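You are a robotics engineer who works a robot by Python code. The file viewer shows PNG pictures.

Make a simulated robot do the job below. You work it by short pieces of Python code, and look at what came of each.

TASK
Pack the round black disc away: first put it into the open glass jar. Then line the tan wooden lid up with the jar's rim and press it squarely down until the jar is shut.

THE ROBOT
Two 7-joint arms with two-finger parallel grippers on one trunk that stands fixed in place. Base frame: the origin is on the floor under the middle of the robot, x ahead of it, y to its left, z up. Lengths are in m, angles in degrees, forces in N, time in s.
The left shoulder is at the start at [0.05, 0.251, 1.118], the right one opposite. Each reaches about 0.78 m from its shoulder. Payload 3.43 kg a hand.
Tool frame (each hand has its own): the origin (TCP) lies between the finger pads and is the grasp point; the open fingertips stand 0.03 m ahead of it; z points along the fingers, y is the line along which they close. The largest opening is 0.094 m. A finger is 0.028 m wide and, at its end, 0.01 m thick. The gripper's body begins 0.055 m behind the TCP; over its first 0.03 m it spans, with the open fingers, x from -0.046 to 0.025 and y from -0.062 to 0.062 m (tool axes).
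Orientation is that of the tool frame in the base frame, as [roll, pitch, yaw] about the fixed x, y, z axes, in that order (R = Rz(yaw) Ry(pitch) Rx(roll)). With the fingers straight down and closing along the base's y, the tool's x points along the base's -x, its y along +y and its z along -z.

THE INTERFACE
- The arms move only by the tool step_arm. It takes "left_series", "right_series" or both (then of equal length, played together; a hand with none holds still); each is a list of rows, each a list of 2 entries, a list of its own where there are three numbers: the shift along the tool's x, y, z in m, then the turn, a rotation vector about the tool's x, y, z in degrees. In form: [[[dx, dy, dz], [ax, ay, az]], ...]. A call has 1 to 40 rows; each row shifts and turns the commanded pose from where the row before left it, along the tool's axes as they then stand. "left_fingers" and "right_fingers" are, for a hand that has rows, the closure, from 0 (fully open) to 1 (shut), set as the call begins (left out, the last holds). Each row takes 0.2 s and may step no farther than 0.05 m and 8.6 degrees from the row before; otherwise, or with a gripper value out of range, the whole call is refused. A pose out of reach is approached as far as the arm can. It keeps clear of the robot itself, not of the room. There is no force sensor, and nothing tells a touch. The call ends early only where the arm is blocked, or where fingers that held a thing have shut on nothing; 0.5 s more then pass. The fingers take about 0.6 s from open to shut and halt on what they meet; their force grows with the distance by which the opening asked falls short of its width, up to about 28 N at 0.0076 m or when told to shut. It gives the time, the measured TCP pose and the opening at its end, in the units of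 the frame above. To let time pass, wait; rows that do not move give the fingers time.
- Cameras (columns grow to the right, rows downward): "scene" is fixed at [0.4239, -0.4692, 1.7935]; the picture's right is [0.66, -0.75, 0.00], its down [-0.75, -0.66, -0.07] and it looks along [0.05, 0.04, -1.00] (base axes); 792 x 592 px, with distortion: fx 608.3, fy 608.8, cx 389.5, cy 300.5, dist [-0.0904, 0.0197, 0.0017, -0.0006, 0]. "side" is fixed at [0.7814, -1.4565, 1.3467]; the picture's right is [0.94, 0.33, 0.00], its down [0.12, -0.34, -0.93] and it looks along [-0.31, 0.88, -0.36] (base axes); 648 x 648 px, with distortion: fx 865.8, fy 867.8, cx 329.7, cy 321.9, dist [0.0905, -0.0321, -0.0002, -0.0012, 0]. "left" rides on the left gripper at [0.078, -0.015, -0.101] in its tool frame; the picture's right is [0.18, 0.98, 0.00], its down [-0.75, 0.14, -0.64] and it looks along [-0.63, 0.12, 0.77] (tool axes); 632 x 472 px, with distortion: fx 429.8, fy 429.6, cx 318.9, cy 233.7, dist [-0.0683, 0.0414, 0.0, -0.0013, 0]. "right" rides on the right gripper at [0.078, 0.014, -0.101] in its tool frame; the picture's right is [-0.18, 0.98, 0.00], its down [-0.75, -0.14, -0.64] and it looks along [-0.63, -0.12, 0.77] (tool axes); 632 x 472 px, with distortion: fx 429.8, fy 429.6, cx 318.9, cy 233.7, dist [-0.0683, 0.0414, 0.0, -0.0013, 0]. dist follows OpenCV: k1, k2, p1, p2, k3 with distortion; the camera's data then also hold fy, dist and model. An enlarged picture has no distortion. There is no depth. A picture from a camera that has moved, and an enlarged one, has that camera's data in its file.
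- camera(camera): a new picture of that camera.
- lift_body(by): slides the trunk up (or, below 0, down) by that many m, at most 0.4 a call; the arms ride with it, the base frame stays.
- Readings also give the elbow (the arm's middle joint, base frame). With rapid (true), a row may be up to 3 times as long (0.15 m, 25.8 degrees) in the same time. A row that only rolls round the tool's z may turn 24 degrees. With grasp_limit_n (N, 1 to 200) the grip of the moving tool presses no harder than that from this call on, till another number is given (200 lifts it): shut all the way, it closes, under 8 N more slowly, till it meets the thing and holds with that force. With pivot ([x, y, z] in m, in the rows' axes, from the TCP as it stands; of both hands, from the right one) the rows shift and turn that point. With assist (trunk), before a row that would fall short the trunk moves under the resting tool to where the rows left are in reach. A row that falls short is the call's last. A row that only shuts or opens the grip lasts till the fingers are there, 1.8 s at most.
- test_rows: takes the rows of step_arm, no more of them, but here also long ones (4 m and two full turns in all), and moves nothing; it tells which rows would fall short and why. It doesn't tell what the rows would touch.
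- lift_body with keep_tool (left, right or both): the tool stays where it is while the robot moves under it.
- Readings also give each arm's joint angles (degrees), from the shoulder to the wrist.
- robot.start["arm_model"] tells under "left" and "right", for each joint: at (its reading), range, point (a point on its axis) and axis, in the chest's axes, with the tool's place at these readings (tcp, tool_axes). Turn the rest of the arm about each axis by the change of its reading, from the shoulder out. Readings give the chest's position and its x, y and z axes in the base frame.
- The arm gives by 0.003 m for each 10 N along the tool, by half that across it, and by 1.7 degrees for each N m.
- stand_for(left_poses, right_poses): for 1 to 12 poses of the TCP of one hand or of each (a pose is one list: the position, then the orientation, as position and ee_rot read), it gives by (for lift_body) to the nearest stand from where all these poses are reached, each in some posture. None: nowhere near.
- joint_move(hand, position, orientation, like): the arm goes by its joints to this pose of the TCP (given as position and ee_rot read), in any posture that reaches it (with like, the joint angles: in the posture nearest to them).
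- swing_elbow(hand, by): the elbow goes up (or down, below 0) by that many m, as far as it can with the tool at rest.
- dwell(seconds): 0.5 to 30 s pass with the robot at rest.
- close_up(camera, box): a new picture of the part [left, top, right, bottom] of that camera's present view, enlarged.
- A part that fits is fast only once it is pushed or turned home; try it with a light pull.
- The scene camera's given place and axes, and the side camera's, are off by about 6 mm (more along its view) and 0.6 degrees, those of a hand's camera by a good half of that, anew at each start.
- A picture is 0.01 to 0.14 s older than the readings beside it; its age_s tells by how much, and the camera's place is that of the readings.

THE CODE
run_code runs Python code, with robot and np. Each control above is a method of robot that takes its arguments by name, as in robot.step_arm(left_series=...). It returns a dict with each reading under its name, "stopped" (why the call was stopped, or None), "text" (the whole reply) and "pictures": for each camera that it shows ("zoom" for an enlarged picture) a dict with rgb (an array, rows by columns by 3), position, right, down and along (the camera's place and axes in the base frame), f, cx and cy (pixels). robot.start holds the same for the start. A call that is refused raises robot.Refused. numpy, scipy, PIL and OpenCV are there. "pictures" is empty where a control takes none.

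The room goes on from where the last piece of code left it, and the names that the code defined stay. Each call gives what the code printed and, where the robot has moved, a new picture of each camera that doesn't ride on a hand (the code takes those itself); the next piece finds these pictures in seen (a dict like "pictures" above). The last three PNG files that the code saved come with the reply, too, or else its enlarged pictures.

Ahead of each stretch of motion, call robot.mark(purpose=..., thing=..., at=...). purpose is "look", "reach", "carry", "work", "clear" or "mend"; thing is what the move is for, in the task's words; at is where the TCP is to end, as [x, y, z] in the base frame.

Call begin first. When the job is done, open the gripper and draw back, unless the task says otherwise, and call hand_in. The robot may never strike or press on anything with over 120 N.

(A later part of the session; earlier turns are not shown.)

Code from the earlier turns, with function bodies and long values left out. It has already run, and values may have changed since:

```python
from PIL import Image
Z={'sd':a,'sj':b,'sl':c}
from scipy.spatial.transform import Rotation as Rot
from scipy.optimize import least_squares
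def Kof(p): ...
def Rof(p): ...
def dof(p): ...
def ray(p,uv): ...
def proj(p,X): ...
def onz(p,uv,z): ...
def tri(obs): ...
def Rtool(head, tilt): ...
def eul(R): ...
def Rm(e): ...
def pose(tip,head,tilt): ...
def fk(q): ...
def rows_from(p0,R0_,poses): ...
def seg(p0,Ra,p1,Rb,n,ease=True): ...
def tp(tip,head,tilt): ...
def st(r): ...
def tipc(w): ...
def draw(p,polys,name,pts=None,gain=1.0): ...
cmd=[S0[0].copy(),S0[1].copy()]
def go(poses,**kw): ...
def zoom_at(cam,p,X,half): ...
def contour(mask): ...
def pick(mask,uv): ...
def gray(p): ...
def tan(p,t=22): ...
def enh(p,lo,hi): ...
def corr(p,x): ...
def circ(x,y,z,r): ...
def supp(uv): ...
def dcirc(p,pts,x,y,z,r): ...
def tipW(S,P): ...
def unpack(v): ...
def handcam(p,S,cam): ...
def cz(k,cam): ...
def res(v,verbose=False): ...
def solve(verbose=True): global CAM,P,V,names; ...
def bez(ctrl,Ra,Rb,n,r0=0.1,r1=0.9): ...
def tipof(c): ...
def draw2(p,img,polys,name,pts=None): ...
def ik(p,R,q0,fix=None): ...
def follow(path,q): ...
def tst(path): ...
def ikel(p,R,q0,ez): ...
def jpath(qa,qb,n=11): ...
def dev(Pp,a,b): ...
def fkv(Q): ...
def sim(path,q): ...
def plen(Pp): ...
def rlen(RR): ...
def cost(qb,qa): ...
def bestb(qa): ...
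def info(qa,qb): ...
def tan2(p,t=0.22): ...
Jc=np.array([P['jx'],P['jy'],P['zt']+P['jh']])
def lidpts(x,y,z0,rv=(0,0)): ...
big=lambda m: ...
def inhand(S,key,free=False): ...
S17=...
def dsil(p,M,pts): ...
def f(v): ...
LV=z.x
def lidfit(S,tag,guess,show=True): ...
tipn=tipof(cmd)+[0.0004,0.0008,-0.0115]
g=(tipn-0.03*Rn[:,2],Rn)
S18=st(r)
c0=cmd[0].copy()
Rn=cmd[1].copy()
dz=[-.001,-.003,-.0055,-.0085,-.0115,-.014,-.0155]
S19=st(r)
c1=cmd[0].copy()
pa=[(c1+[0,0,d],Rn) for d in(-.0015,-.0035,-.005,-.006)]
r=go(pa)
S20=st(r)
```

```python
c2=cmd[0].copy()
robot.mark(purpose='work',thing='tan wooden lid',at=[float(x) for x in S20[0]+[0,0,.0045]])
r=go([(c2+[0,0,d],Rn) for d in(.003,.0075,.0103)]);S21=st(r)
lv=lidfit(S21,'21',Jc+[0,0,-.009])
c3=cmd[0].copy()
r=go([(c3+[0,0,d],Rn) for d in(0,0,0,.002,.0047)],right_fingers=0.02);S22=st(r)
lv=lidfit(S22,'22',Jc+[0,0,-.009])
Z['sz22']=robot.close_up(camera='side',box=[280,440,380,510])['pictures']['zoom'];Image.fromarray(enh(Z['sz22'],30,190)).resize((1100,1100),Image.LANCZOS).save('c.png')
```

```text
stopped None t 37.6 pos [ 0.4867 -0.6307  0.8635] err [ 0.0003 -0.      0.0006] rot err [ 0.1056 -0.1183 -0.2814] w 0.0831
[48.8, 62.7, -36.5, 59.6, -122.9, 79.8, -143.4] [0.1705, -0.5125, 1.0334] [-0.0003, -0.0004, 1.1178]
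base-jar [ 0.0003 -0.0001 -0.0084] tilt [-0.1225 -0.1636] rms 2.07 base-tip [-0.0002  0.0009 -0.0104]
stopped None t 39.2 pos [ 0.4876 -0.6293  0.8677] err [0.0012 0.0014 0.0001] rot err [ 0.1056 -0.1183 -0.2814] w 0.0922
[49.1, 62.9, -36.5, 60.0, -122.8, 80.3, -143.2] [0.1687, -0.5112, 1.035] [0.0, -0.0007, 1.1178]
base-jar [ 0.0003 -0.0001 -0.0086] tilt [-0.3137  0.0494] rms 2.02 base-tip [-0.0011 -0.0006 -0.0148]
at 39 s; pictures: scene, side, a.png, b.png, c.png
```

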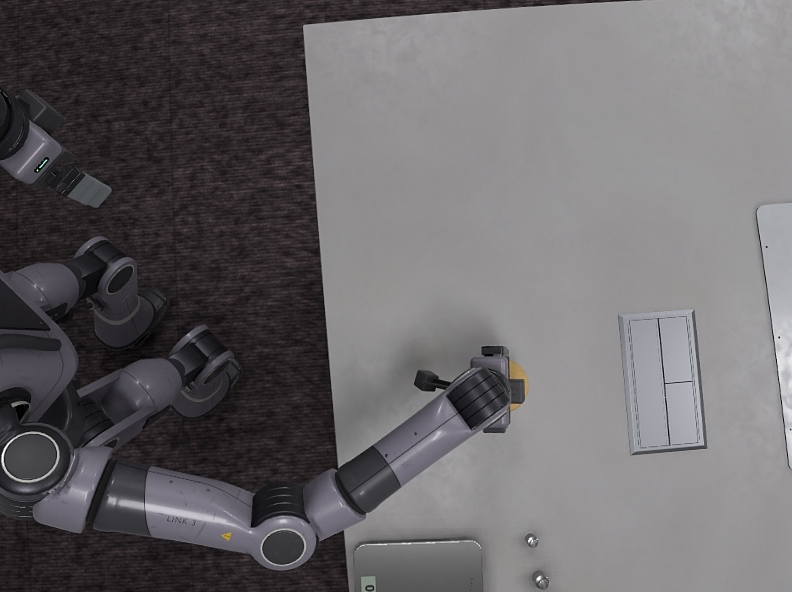

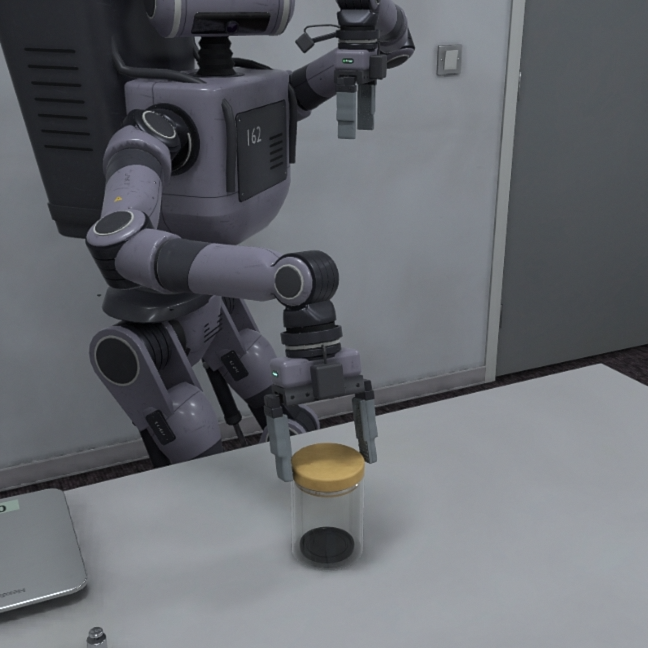

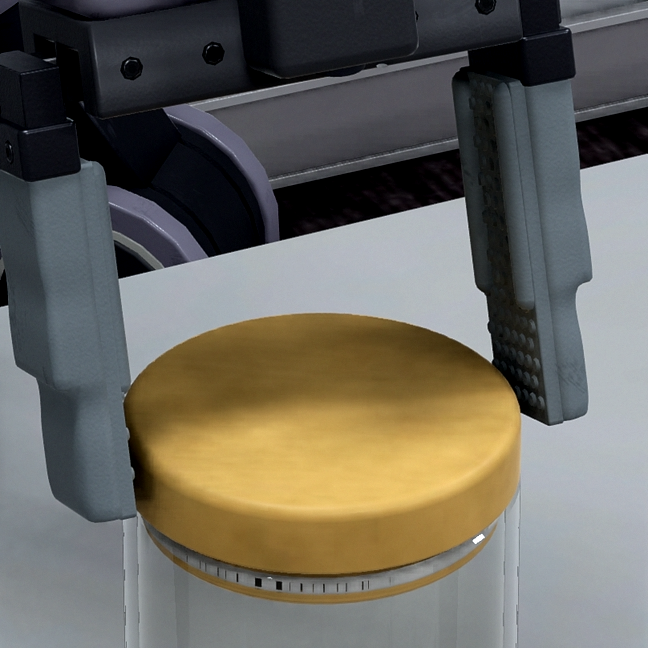

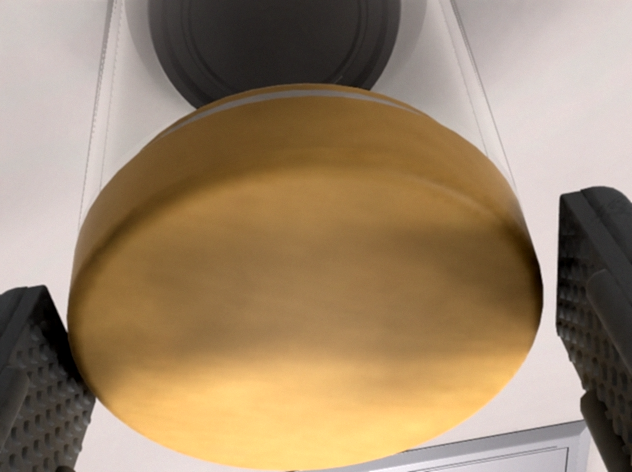

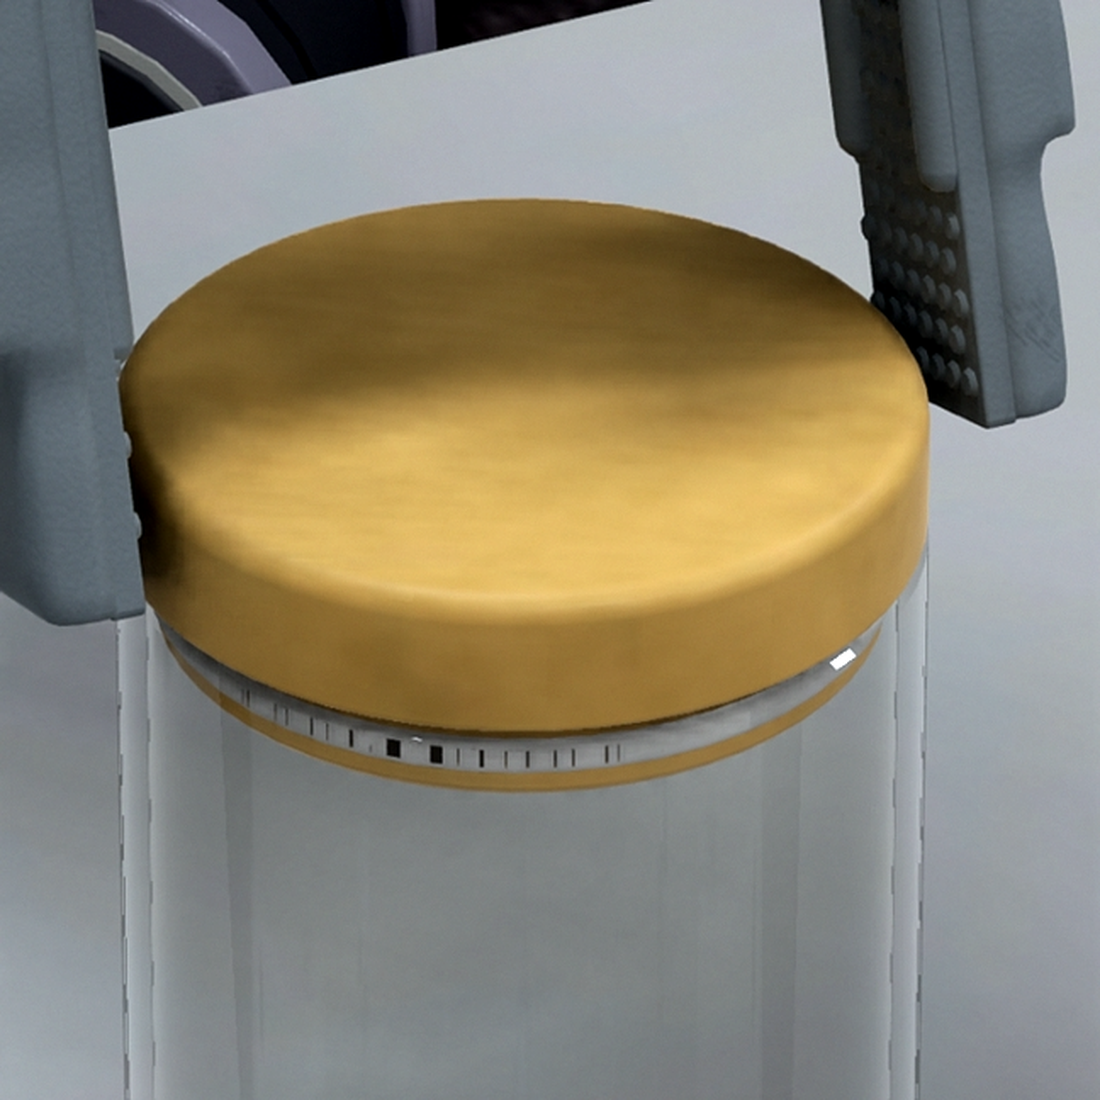

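```python
c4=cmd[0].copy()+[-0.0003,-0.0003,0]
robot.mark(purpose='work',thing='tan wooden lid',at=[float(x) for x in c4+[0,0,-.0015]])
r=go([(c4,Rn)]*3,right_fingers=1.0,grasp_limit_n=200);S23=st(r)
if 0.080<S23[2]<0.0845:
    r=go([(c4+[0,0,d],Rn) for d in(-.0015,-.0045,-.008,-.011,-.0125)]);S24=st(r)
    lv=lidfit(S24,'24',Jc+[0,0,-.009])
    Z['sz24']=robot.close_up(camera='side',box=[280,440,380,510])['pictures']['zoom'];Image.fromarray(enh(Z['sz24'],30,190)).resize((1100,1100),Image.LANCZOS).save('c.png')
```

```text
stopped None t 40.4 pos [ 0.4863 -0.6313  0.8668] err [ 0.0002 -0.0003 -0.0008] rot err [ 0.2438 -0.1232 -0.2519] w 0.0828
[48.9, 63.1, -36.5, 60.3, -122.7, 80.2, -143.2] [0.1702, -0.5126, 1.0348] [0.0, -0.0007, 1.1178]
stopped None t 41.6 pos [ 0.4871 -0.6296  0.8656] err [0.001  0.0014 0.0105] rot err [-0.1408 -0.5931 -0.1204] w 0.0828
[48.5, 63.0, -36.5, 60.1, -122.8, 79.2, -143.1] [0.1729, -0.512, 1.0322] [-0.0014, 0.0022, 1.1185]
base-jar [-0.0001  0.     -0.0098] tilt [-0.4179 -0.2965] rms 1.34 base-tip [-0.0013 -0.     -0.0139]
at 42 s; pictures: scene, side, a.png, b.png, c.png
```

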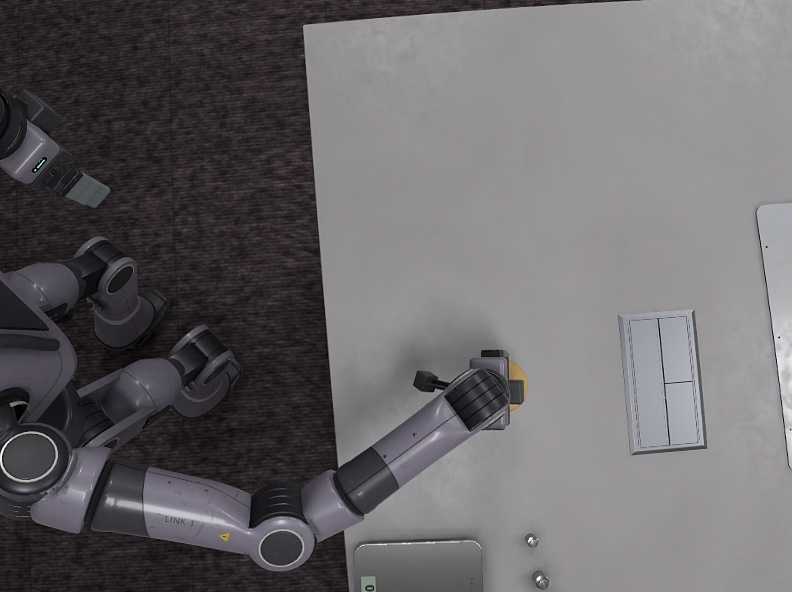

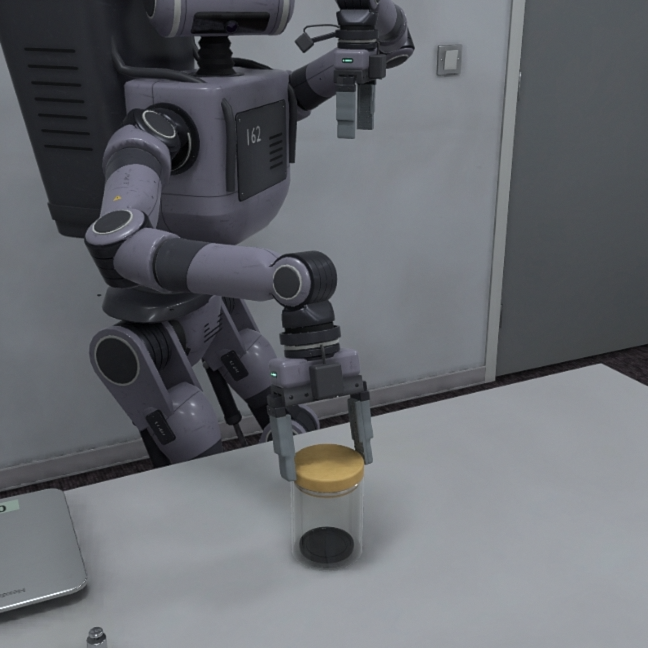

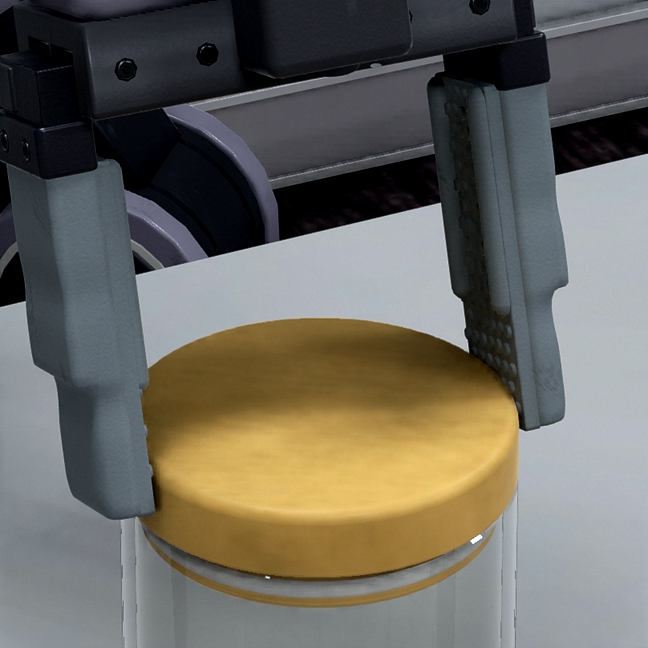

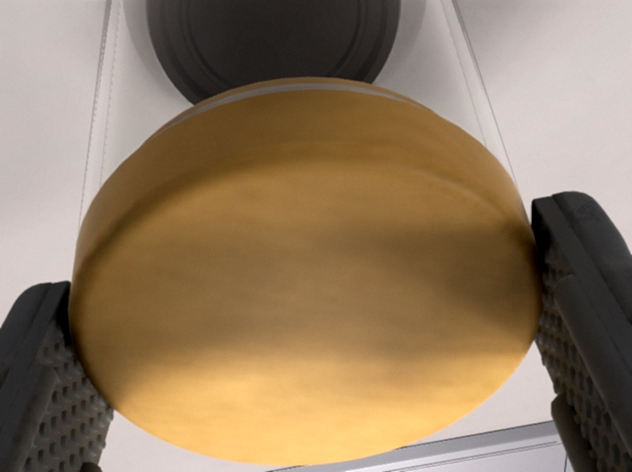

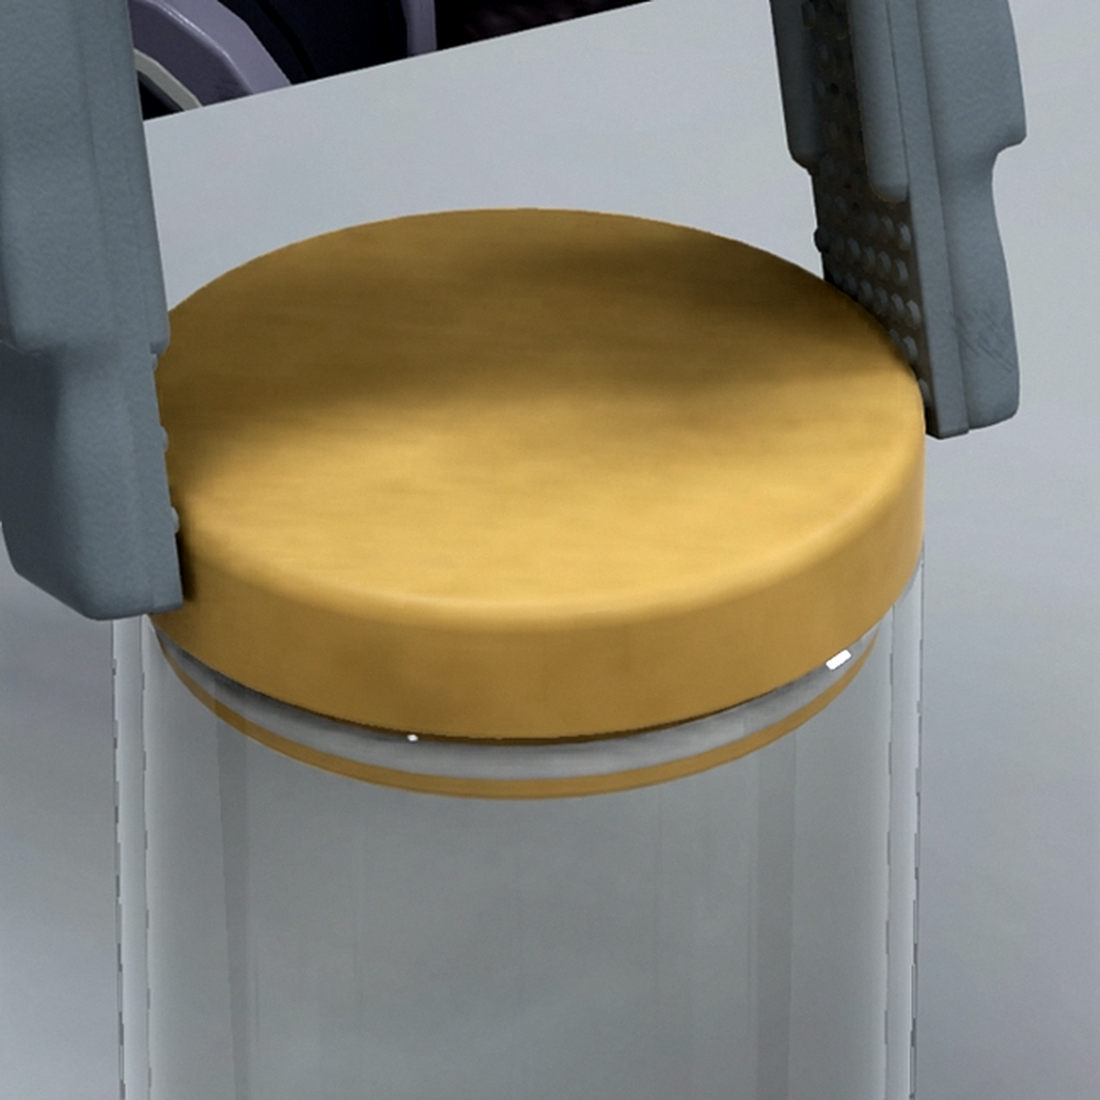

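```python
Z['sj24']=robot.close_up(camera='side',box=[258,440,398,580])['pictures']['zoom']
c5=cmd[0].copy()
robot.mark(purpose='work',thing='tan wooden lid',at=[float(x) for x in c5+[0,0,.0138]])
r=go([(c5+[0,0,d],Rn) for d in(.0025,.0065,.010,.0122,.0138)]);S25=st(r)
lv=lidfit(S25,'25',Jc+[0,0,-.007])
Z['sj25']=robot.close_up(camera='side',box=[258,440,398,580])['pictures']['zoom']
Image.fromarray(np.hstack([enh(Z['sj24'],30,170),enh(Z['sj25'],30,170)])).save('c.png')
for k in('sj24','sj25'):
    c=pick(gray(Z[k])<75,(320,495));l=pick(tan(Z[k],18),(320,110));print(k,c.min(0),c.max(0),l.min(0),l.max(0))
```

```text
stopped None t 42.8 pos [ 0.4861 -0.6302  0.8651] err [-0.      0.0008 -0.0038] rot err [ 0.1691 -0.1897 -0.2517] w 0.0828
[49.1, 63.0, -36.8, 59.9, -122.6, 80.0, -143.3] [0.1719, -0.5112, 1.0323] [-0.0001, 0.0003, 1.1172]
base-jar [-0.0001 -0.0004 -0.0095] tilt [-0.0665  0.1841] rms 1.15 base-tip [-0.     -0.     -0.0131]
sj24 [183. 401.] [444. 589.] [167.  21.] [491. 269.]
sj25 [182. 400.] [443. 589.] [167.  20.] [492. 271.]
at 43 s; pictures: scene, side, a.png, b.png, c.png
```

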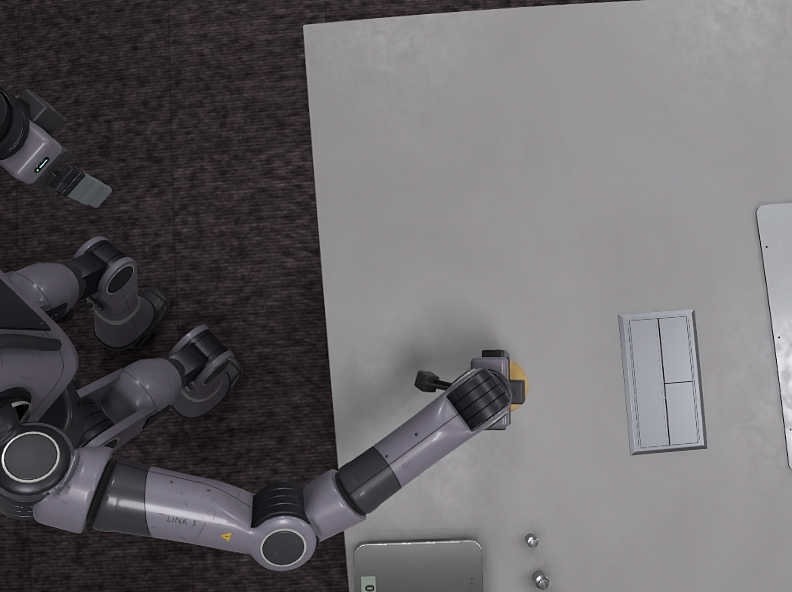

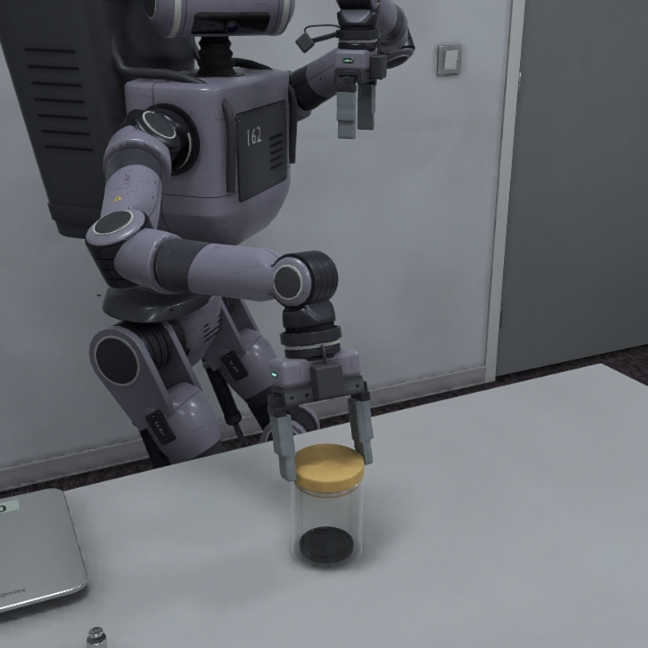

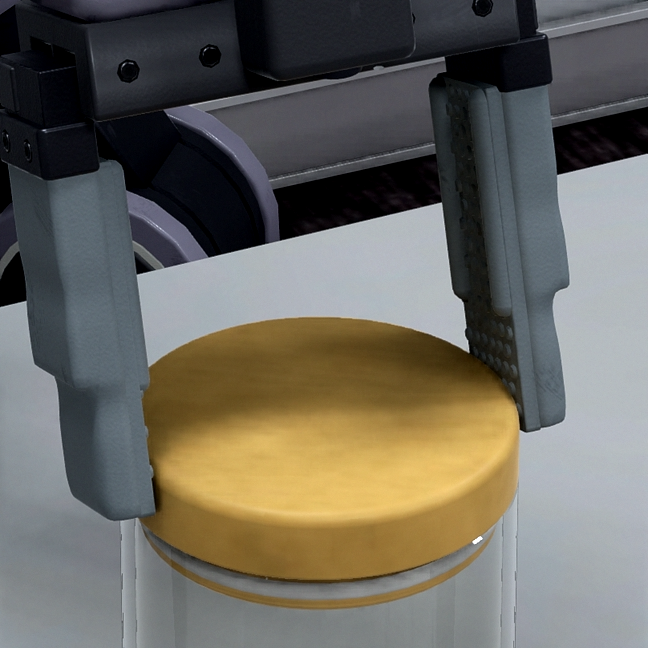

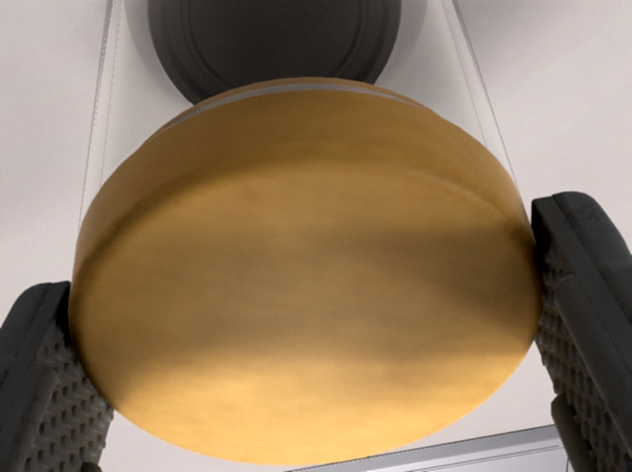

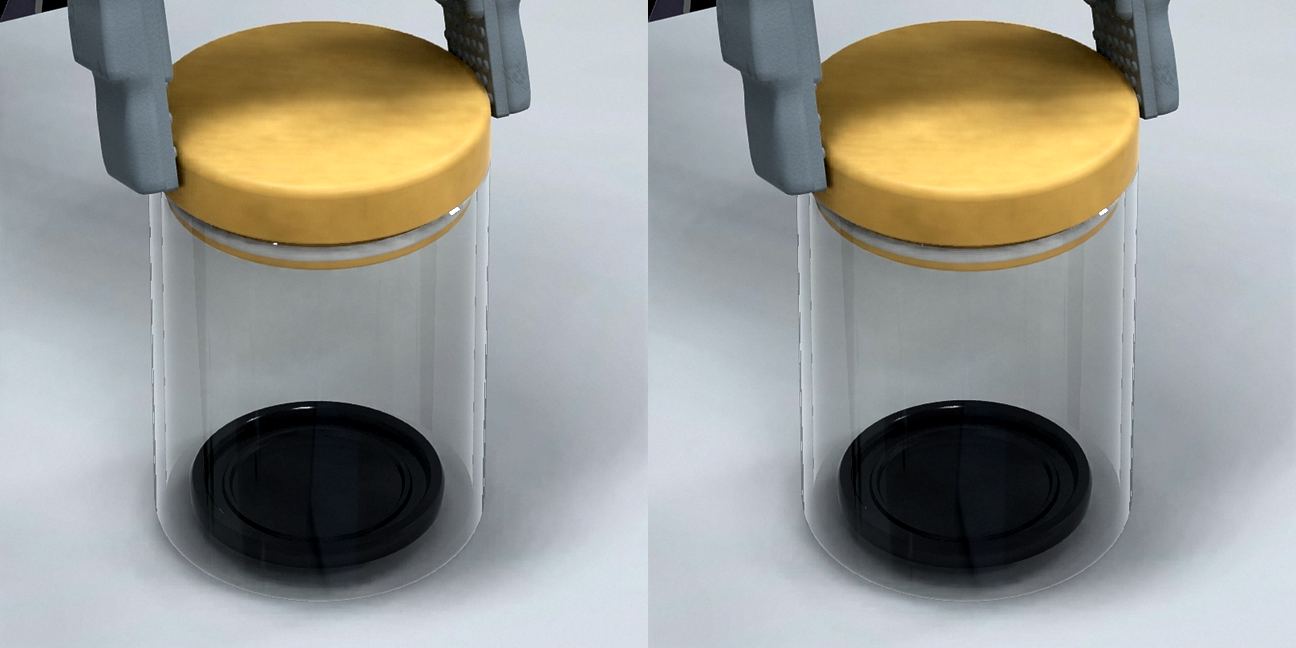

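```python
c6=cmd[0].copy()
robot.mark(purpose='work',thing='tan wooden lid',at=[float(x) for x in S25[0]+[0,0,.003]])
r=go([(c6+[0,0,d],Rn) for d in(.0015,.003)]);S26=st(r)
lv=lidfit(S26,'26',Jc+[0,0,-.007])
Z['sj26']=robot.close_up(camera='side',box=[258,440,398,580])['pictures']['zoom']
Image.fromarray(np.hstack([enh(Z['sj25'],30,170),enh(Z['sj26'],30,170)])).save('c.png')
for k in('sj25','sj26'):
    c=pick(gray(Z[k])<60,(320,495));l=pick(tan(Z[k],18),(320,110));print(k,c.min(0),c.max(0),l.min(0),l.max(0))
```

```text
stopped None t 43.6 pos [ 0.487  -0.6298  0.871 ] err [ 0.0009  0.0012 -0.0009] rot err [ 0.1803 -0.0519 -0.2816] w 0.0828
[49.4, 63.3, -36.7, 60.5, -122.5, 80.6, -143.2] [0.1717, -0.5114, 1.0379] [-0.0001, 0.0003, 1.1173]
base-jar [-0.0002  0.0002 -0.006 ] tilt [-0.1005  0.3219] rms 1.43 base-tip [-0.001   0.0002 -0.0154]
sj25 [191. 400.] [442. 585.] [167.  20.] [492. 271.]
sj26 [191. 387.] [442. 580.] [166.   6.] [492. 256.]
at 44 s; pictures: scene, side, a.png, b.png, c.png
```

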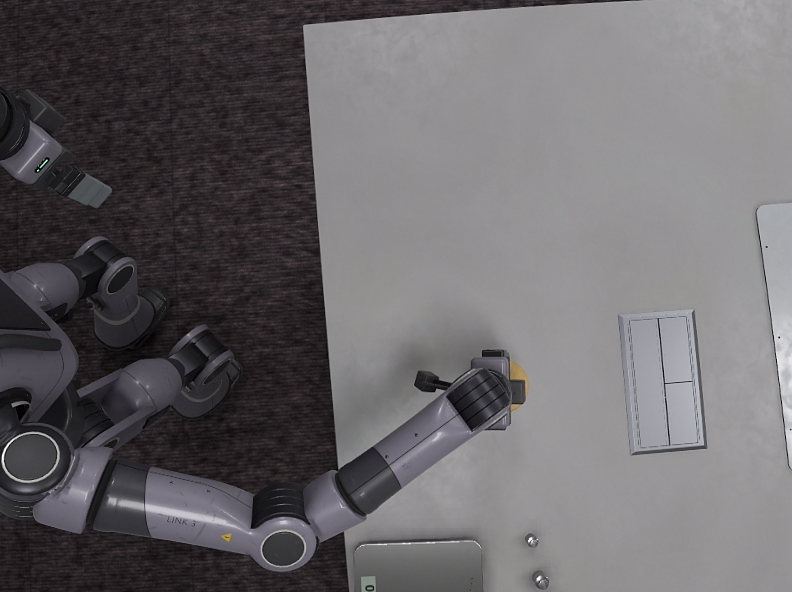

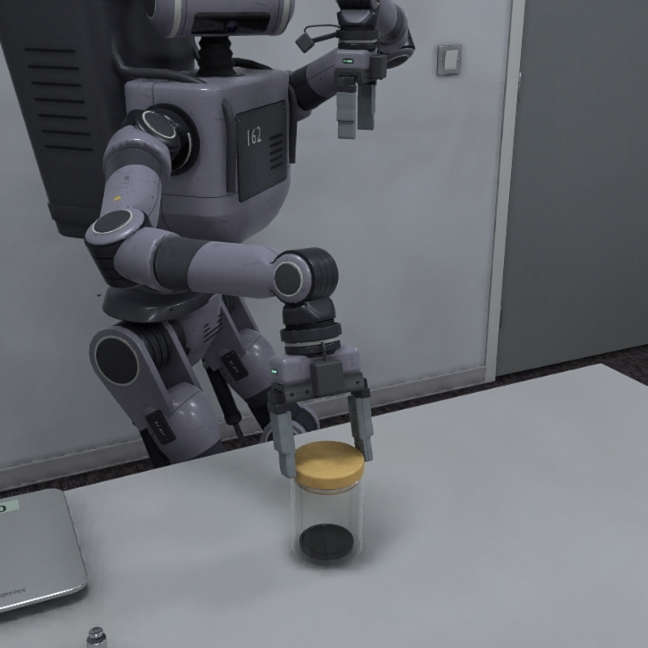

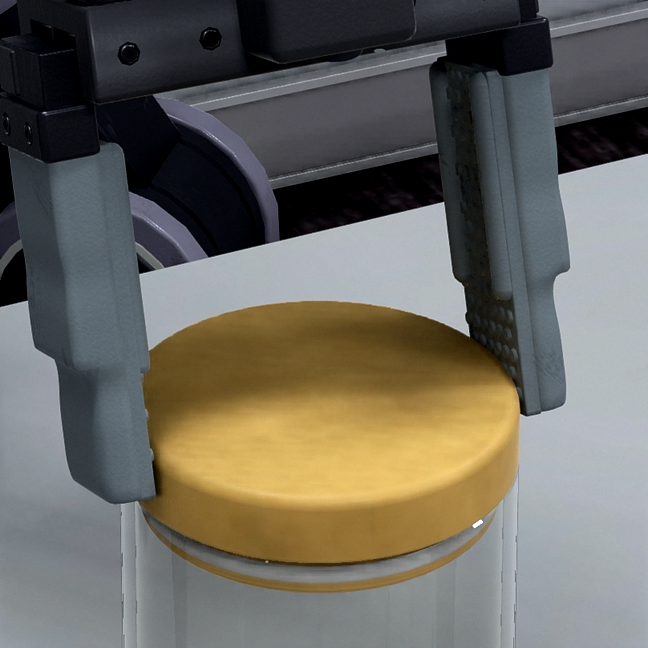

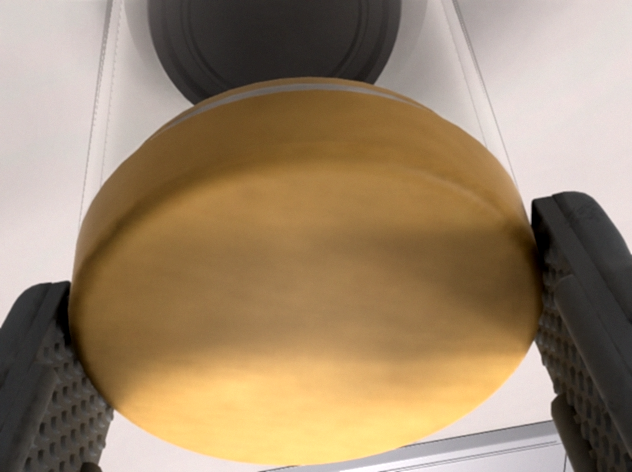

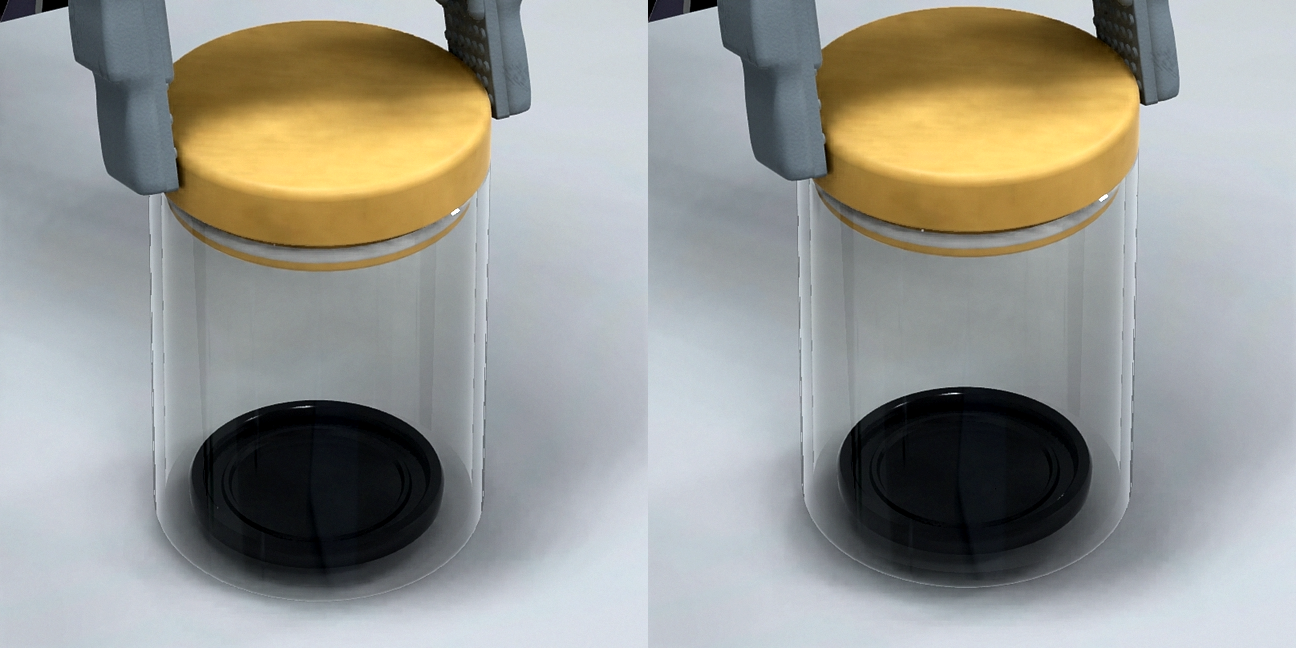

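```python
c7=cmd[0].copy()
robot.mark(purpose='carry',thing='glass jar',at=[float(x) for x in c7+[0,0,-.007]])
r=go(seg(c7,Rn,c7+[0,0,-.0075],Rn,4));S27=st(r)
lv=lidfit(S27,'27',Jc+[0,0,-.009])
if lv[2]-Jc[2]<-0.0091:
    t0=tipof(cmd);end=t0+[-0.06,0.06,0.10]
    pa=bez([t0,t0+[0,0,0.06],end],Rn,Rn,8)
    tr=tst(pa)['text'];print(tr)
    robot.mark(purpose='clear',thing='tan wooden lid',at=[float(x) for x in pa[-1][0]])
    r=go([(cmd[0].copy(),Rn)],right_fingers=0.0)
    if r['right_grip_width']>0.091 and 'every row is in reach' in tr:
        r=go(pa);S28=st(r)
        lv=lidfit(S28,'28',Jc+[0,0,-.009])
        Z['sj28']=robot.close_up(camera='side',box=[253,432,403,582])['pictures']['zoom'];Image.fromarray(enh(Z['sj28'],30,180)).save('c.png')
        Image.fromarray(Z['tg28']['rgb']).save('b.png')
```

```text
stopped None t 44.5 pos [ 0.4851 -0.6316  0.8667] err [-0.001  -0.0006  0.0023] rot err [ 0.1691 -0.1897 -0.2517] w 0.0828
[49.1, 63.1, -36.9, 60.0, -122.6, 79.9, -143.2] [0.167, -0.5114, 1.0357] [-0.0004, 0.0006, 1.1174]
base-jar [-0.0004 -0.0004 -0.0096] tilt [-0.0256  0.1455] rms 1.35 base-tip [ 0.0006  0.0013 -0.0147]
every row is in reach
stopped None t 45.3 pos [ 0.4859 -0.6313  0.8659] err [-0.0002 -0.0003  0.0015] rot err [ 0.1691 -0.1897 -0.2517] w 0.0941
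[48.9, 63.1, -36.9, 60.0, -122.6, 79.7, -143.2] [0.167, -0.5114, 1.0357] [-0.0003, 0.0006, 1.1173]
stopped None t 47.3 pos [ 0.4266 -0.5703  0.9655] err [0.0005 0.0007 0.0011] rot err [ 0.0943 -0.2561 -0.2515] w 0.0941
[42.6, 79.4, -30.0, 91.3, -111.7, 92.6, -126.8] [0.1084, -0.5447, 1.083] [-0.0003, 0.0005, 1.1177]
base-jar [-0.0007 -0.0001 -0.0097] tilt [-0.1355  0.0211] rms 0.59 base-tip [ 0.0588 -0.0595 -0.1137]
at 47 s; pictures: scene, side, a.png, c.png, b.png
```

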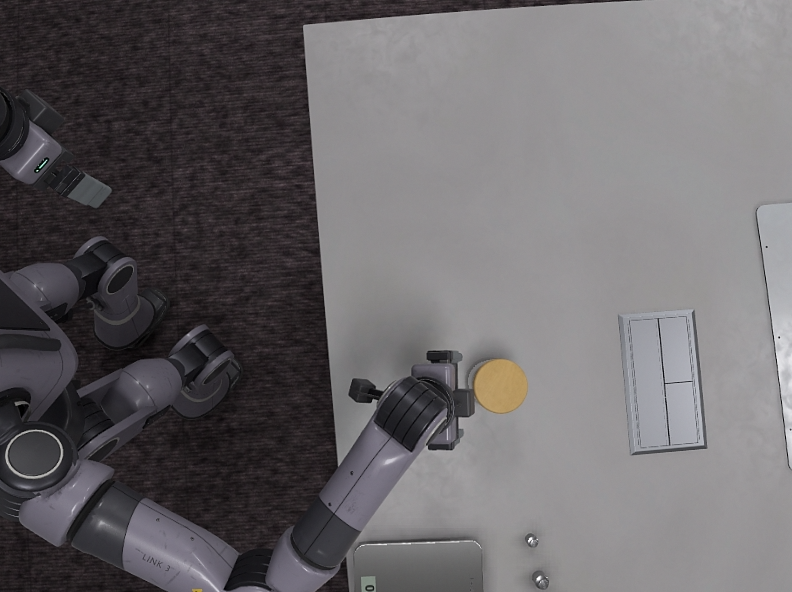

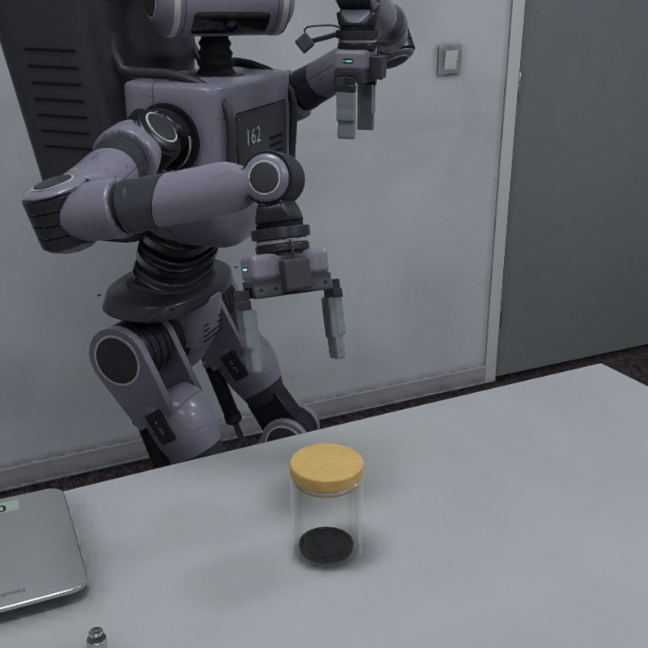

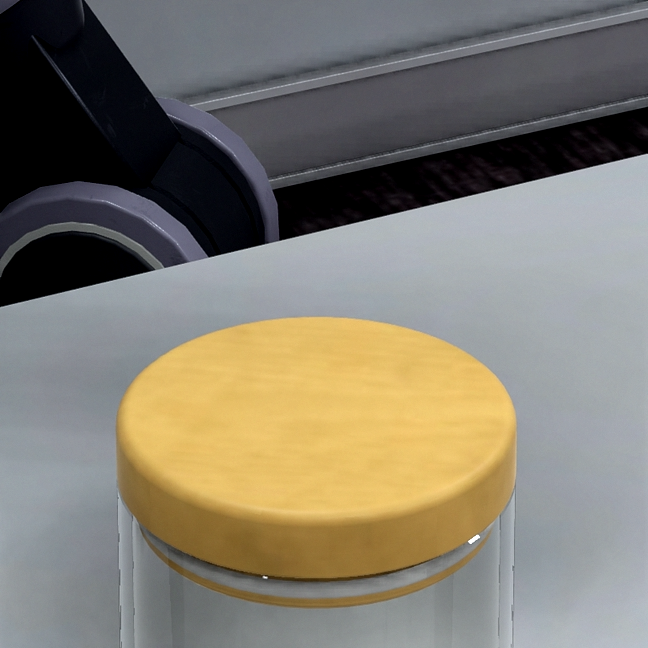

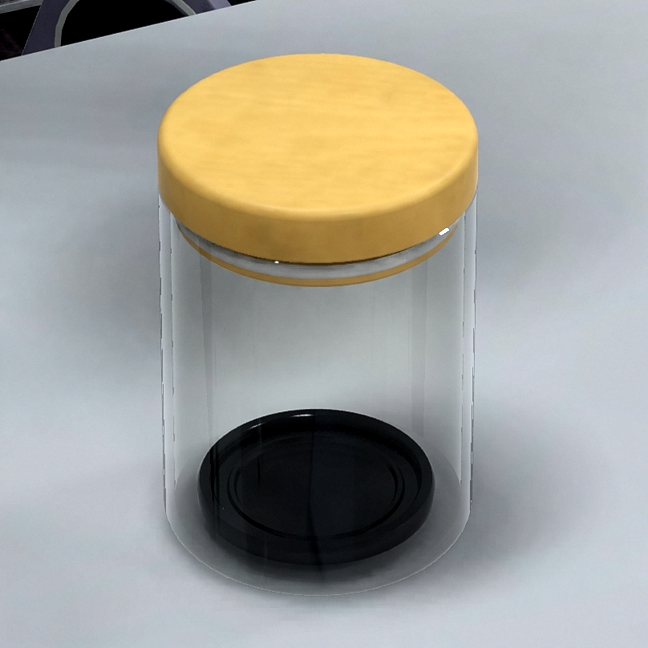

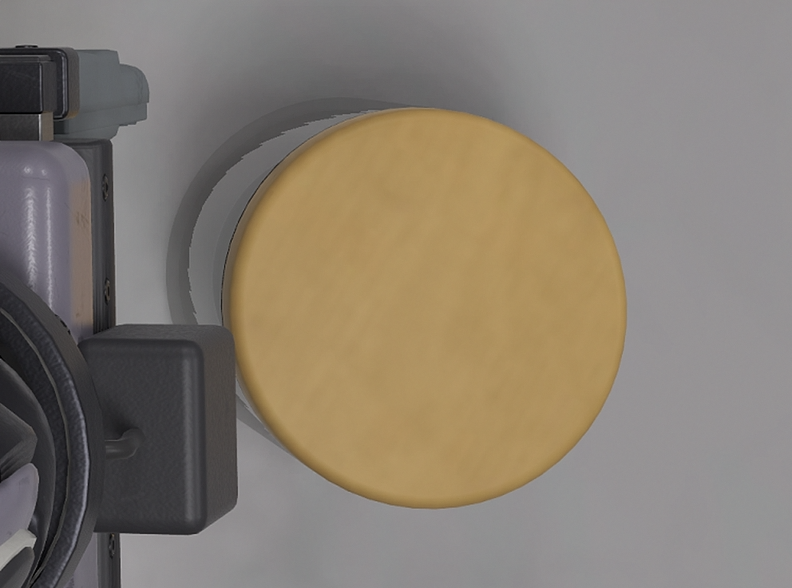

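Request:
hand_in()

```text
Handed in.
```

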